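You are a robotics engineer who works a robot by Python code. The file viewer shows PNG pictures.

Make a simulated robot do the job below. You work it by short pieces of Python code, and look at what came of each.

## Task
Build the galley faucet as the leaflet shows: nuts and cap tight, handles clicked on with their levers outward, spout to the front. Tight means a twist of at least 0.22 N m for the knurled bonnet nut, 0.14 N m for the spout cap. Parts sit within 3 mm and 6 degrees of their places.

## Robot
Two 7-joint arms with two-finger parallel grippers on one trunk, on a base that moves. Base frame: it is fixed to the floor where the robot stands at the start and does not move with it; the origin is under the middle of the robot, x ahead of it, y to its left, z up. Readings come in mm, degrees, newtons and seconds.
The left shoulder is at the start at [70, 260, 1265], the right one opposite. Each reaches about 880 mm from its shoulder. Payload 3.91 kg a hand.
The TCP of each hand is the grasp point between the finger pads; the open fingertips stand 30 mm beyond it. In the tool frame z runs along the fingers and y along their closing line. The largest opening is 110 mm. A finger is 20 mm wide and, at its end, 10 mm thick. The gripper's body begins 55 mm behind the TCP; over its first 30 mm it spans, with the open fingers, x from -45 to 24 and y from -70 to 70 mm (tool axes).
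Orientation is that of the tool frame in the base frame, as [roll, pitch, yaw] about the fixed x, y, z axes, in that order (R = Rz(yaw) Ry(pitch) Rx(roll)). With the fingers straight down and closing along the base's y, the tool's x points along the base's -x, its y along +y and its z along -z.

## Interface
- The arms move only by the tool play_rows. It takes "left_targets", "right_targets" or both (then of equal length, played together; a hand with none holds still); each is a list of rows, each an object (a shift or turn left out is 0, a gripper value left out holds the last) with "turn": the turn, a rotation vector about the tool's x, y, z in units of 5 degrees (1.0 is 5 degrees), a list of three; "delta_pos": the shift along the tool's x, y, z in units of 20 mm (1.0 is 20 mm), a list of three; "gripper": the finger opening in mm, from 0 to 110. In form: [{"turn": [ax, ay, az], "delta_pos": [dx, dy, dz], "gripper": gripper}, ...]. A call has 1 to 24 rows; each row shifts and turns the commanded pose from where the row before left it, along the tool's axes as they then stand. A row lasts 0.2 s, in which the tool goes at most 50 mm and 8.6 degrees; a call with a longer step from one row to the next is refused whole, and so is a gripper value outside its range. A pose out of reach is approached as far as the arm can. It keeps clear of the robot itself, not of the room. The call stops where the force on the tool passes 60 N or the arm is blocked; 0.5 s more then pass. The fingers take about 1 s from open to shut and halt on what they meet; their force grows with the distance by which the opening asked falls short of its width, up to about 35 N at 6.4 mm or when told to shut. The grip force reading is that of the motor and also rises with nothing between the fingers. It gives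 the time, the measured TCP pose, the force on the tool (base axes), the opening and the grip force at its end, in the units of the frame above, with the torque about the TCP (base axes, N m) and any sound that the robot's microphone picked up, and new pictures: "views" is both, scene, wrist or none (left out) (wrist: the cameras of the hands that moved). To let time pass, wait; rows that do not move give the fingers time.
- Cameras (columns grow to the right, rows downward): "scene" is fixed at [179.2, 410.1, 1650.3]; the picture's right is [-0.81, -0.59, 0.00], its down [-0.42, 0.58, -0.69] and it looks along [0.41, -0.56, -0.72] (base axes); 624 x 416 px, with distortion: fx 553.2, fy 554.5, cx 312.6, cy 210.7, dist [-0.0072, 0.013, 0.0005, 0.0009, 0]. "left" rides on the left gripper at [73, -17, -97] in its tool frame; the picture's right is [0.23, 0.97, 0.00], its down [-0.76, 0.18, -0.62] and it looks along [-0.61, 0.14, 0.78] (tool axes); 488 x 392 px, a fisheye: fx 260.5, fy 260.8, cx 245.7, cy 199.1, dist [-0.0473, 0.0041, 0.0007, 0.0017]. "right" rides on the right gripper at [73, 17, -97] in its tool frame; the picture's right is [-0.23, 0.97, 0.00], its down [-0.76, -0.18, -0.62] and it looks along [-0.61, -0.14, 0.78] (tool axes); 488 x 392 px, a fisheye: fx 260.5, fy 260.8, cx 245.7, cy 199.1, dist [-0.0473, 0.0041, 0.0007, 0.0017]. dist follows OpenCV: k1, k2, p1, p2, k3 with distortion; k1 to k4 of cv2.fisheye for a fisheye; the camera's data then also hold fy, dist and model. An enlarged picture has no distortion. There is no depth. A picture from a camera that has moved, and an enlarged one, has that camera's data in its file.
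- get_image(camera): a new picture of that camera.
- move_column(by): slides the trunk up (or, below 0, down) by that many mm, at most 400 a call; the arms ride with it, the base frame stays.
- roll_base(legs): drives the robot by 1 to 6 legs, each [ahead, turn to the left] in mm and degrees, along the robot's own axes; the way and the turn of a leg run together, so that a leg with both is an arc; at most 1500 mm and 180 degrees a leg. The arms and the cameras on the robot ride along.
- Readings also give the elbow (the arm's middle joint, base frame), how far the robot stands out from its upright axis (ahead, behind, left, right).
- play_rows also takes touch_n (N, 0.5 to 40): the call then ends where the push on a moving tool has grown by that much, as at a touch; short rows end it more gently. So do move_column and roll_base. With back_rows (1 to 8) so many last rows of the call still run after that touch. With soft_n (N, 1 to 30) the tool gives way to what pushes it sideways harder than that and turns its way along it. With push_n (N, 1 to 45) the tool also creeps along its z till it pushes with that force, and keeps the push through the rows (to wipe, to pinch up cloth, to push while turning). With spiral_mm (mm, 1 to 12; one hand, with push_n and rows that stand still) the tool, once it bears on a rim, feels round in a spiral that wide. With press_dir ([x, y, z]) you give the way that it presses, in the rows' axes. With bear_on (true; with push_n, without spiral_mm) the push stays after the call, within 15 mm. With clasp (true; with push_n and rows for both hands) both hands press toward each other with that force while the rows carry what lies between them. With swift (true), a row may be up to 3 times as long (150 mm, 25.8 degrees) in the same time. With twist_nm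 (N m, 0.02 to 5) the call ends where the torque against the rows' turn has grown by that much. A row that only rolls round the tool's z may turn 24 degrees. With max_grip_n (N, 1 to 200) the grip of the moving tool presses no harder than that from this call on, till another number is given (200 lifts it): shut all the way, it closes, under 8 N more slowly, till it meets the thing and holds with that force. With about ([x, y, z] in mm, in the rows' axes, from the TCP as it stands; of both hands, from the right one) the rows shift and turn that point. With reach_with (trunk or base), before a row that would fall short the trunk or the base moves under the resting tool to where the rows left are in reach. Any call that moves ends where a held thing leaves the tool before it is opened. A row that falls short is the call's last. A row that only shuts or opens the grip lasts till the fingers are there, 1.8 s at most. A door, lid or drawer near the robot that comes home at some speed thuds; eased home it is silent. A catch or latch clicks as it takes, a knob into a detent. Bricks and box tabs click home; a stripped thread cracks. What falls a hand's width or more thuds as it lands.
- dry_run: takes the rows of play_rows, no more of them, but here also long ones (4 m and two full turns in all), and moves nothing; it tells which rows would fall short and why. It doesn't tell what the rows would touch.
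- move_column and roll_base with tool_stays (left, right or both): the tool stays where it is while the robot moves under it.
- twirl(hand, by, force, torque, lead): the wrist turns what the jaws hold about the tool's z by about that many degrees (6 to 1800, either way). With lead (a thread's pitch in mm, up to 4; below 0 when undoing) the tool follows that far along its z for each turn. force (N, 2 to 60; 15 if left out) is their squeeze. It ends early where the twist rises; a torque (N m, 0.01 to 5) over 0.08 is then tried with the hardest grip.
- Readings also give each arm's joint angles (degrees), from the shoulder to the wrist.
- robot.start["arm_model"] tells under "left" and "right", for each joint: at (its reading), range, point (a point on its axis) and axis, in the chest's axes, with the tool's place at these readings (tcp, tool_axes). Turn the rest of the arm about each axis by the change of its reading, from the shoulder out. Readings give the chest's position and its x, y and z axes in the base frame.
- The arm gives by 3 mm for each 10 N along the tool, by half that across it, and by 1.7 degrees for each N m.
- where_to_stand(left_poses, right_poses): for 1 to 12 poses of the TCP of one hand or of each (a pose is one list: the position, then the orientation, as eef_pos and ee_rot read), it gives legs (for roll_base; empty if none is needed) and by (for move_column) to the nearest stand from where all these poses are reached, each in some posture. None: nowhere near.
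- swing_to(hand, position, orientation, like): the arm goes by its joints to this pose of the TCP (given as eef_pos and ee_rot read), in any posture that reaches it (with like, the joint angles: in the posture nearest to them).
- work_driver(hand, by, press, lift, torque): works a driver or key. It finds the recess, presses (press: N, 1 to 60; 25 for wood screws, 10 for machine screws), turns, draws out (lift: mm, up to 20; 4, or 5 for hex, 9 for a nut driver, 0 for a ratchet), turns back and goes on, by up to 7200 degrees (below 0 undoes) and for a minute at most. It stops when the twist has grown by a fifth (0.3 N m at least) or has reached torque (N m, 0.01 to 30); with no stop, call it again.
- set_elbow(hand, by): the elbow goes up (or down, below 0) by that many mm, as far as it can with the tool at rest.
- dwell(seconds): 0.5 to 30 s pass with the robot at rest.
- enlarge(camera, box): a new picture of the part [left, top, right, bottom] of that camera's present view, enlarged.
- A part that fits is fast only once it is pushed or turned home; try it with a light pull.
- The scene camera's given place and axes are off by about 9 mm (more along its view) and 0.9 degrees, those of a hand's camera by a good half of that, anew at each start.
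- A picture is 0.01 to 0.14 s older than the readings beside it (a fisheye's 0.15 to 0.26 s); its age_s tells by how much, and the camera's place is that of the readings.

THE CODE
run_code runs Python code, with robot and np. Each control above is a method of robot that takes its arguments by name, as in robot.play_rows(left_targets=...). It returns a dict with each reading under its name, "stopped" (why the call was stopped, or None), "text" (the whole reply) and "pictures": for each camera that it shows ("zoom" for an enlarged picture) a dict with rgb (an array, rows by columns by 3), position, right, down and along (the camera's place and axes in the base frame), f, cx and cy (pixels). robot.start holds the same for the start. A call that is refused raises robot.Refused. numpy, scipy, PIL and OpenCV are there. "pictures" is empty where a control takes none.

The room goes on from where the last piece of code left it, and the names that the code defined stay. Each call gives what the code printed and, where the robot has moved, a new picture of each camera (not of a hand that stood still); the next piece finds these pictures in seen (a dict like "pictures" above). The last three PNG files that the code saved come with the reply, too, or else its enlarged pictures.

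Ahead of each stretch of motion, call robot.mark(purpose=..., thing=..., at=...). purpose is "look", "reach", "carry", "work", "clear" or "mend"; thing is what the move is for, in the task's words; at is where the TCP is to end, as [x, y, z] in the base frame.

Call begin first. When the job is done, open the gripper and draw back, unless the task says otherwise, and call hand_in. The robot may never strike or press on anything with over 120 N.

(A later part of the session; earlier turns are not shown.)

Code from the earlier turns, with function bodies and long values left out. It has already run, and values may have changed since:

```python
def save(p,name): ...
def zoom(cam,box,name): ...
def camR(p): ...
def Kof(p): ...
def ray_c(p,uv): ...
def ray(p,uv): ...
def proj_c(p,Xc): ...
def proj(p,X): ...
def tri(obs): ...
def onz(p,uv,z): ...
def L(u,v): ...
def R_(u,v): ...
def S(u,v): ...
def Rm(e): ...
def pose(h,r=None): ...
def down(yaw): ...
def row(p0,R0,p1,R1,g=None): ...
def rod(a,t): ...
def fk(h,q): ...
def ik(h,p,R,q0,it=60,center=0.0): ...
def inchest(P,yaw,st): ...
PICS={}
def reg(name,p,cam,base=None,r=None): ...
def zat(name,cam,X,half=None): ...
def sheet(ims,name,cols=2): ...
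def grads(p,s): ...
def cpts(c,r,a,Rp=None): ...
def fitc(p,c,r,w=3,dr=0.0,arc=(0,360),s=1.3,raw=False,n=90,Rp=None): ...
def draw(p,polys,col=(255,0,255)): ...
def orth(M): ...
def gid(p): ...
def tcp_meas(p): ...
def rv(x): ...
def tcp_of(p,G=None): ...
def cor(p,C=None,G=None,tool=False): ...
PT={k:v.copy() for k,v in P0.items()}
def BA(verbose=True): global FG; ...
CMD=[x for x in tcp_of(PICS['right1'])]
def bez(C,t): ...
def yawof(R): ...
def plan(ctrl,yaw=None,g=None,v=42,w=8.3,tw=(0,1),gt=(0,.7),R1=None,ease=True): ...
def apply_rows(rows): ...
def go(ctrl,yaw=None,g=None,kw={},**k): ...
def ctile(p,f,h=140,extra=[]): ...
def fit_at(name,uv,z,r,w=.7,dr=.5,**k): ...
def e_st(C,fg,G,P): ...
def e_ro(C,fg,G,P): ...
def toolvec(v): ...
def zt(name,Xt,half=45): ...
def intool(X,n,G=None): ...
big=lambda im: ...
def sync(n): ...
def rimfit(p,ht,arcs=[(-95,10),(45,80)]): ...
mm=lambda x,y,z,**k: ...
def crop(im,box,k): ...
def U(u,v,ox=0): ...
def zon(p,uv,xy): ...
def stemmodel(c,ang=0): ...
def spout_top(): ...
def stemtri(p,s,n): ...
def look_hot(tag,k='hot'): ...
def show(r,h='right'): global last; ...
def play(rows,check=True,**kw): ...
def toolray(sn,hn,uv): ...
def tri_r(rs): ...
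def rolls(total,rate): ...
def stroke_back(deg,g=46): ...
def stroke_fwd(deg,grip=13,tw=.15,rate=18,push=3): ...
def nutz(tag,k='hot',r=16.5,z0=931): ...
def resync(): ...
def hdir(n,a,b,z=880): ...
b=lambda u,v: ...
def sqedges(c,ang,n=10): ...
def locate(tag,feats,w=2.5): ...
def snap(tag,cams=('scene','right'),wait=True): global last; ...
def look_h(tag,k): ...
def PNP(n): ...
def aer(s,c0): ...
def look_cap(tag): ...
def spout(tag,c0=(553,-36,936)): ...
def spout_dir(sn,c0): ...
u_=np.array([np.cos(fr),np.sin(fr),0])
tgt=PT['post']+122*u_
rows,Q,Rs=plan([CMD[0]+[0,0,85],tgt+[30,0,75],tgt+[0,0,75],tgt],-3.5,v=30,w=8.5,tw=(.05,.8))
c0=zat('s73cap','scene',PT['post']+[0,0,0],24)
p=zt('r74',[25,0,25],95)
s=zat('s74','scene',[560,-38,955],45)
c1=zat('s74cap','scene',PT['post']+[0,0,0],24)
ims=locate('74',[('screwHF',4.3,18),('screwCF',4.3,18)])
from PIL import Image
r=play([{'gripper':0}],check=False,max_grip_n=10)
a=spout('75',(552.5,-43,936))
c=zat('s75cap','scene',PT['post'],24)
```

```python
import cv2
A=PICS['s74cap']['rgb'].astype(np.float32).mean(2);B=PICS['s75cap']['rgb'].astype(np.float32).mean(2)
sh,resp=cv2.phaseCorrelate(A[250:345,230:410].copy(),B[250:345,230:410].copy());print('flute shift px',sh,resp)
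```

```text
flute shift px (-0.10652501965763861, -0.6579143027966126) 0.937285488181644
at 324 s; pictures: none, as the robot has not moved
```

```python
end=[470,-150,1110]
robot.mark(purpose='clear',thing='spout',at=end)
p=CMD[0].copy()
r=play([{'gripper':50}],check=False,max_grip_n=200)
r=go([p+[0,0,90],p+[-10,-10,125],end],None,80)
snap('76')
a=spout('76',(552.5,-43,936))
print(spout_dir('s76t',(552.5,-43,936)))
z1=zat('s76all','scene',PT['post']+[-30,0,-20],105)
z2=zat('s76hot','scene',PT['hot'],36)
z3=zat('s76cold','scene',PT['cold'],36)
z4=zat('s76post','scene',PT['post']+[0,0,-10],40)
sheet([Image.fromarray(z['rgb']) for z in (z1,z2,z3,z4)],'a.png',2)
```

```text
t 325.2 stop None pos [564.3, -42.7, 981.8] rot [179.8, 0.4, -4.0] F [-0.4, -0.4, -0.1] T [0.01, -0.05, -0.02] open 49.7 gf 0.1 q7 13.1
   right_mean force : [-0.01, 0.03, -0.13]
cmd [564.23 -42.78 982.  ] yaw -3.5 meas-cmd [ 0.07  0.08 -0.2 ] [-0.17  0.41 -0.5 ]
7 rows
t 327.4 stop None pos [470.4, -151.4, 1108.6] rot [179.9, 0.3, -3.6] F [0.0, -0.1, 0.3] T [0.04, -0.01, -0.03] open 80.0 gf 0.0 q7 23.7
cmd [ 470. -150. 1110.] yaw -3.5 meas-cmd [ 0.4 -1.4 -1.4] [-0.08  0.31 -0.1 ]
spout [552.89 -43.8  936.  ] 133.2744088536595 177.2136223867515
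(array([551.83, -42.44, 938.17]), np.float64(176.65646363934232))
at 328 s; pictures: scene, right, a.png
```

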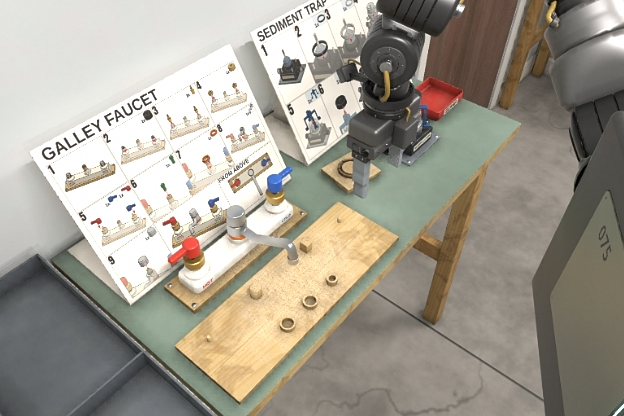

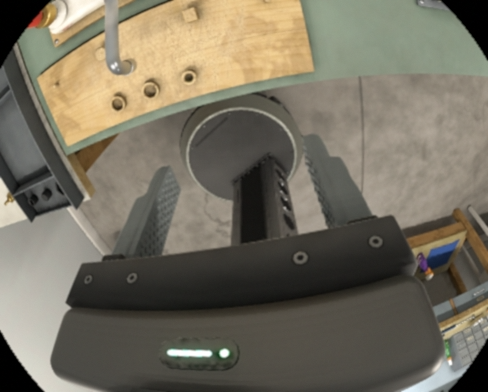

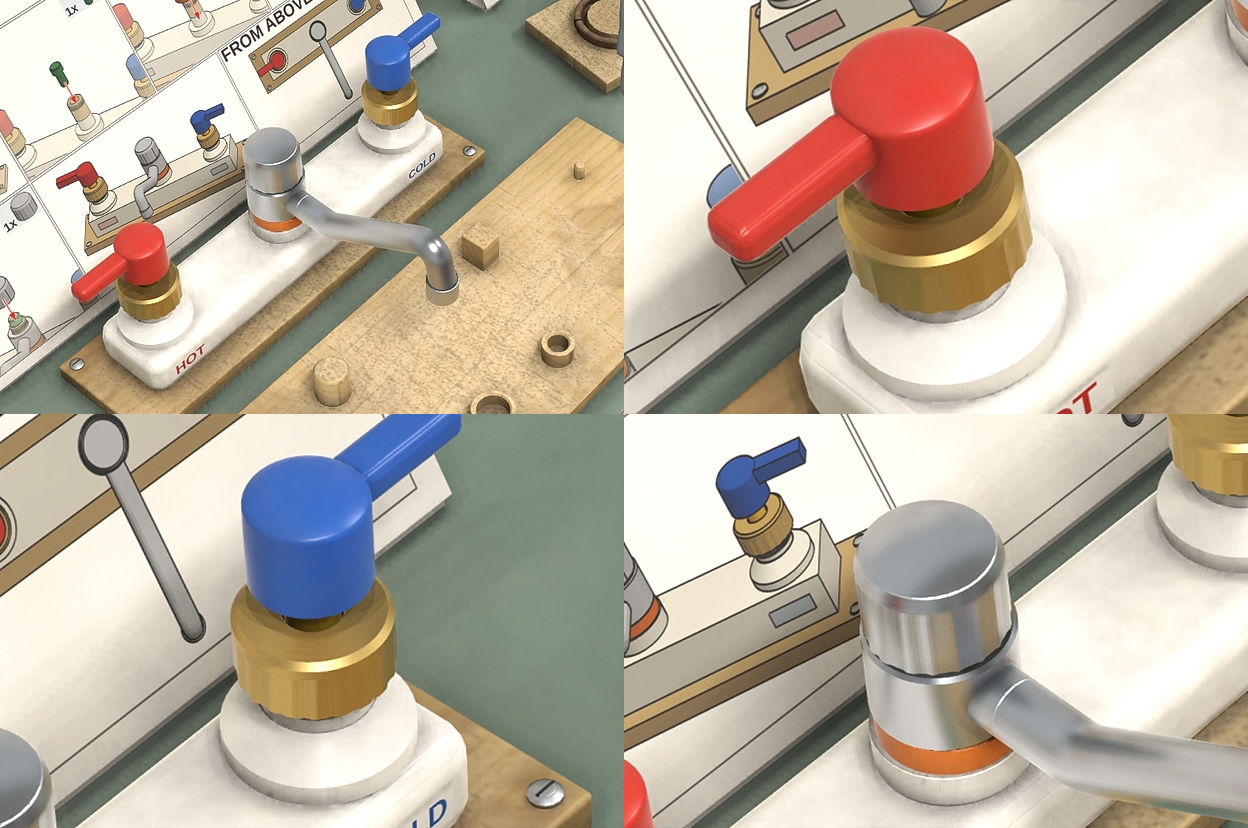

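Request:
hand_in()

```text
Handed in.
```

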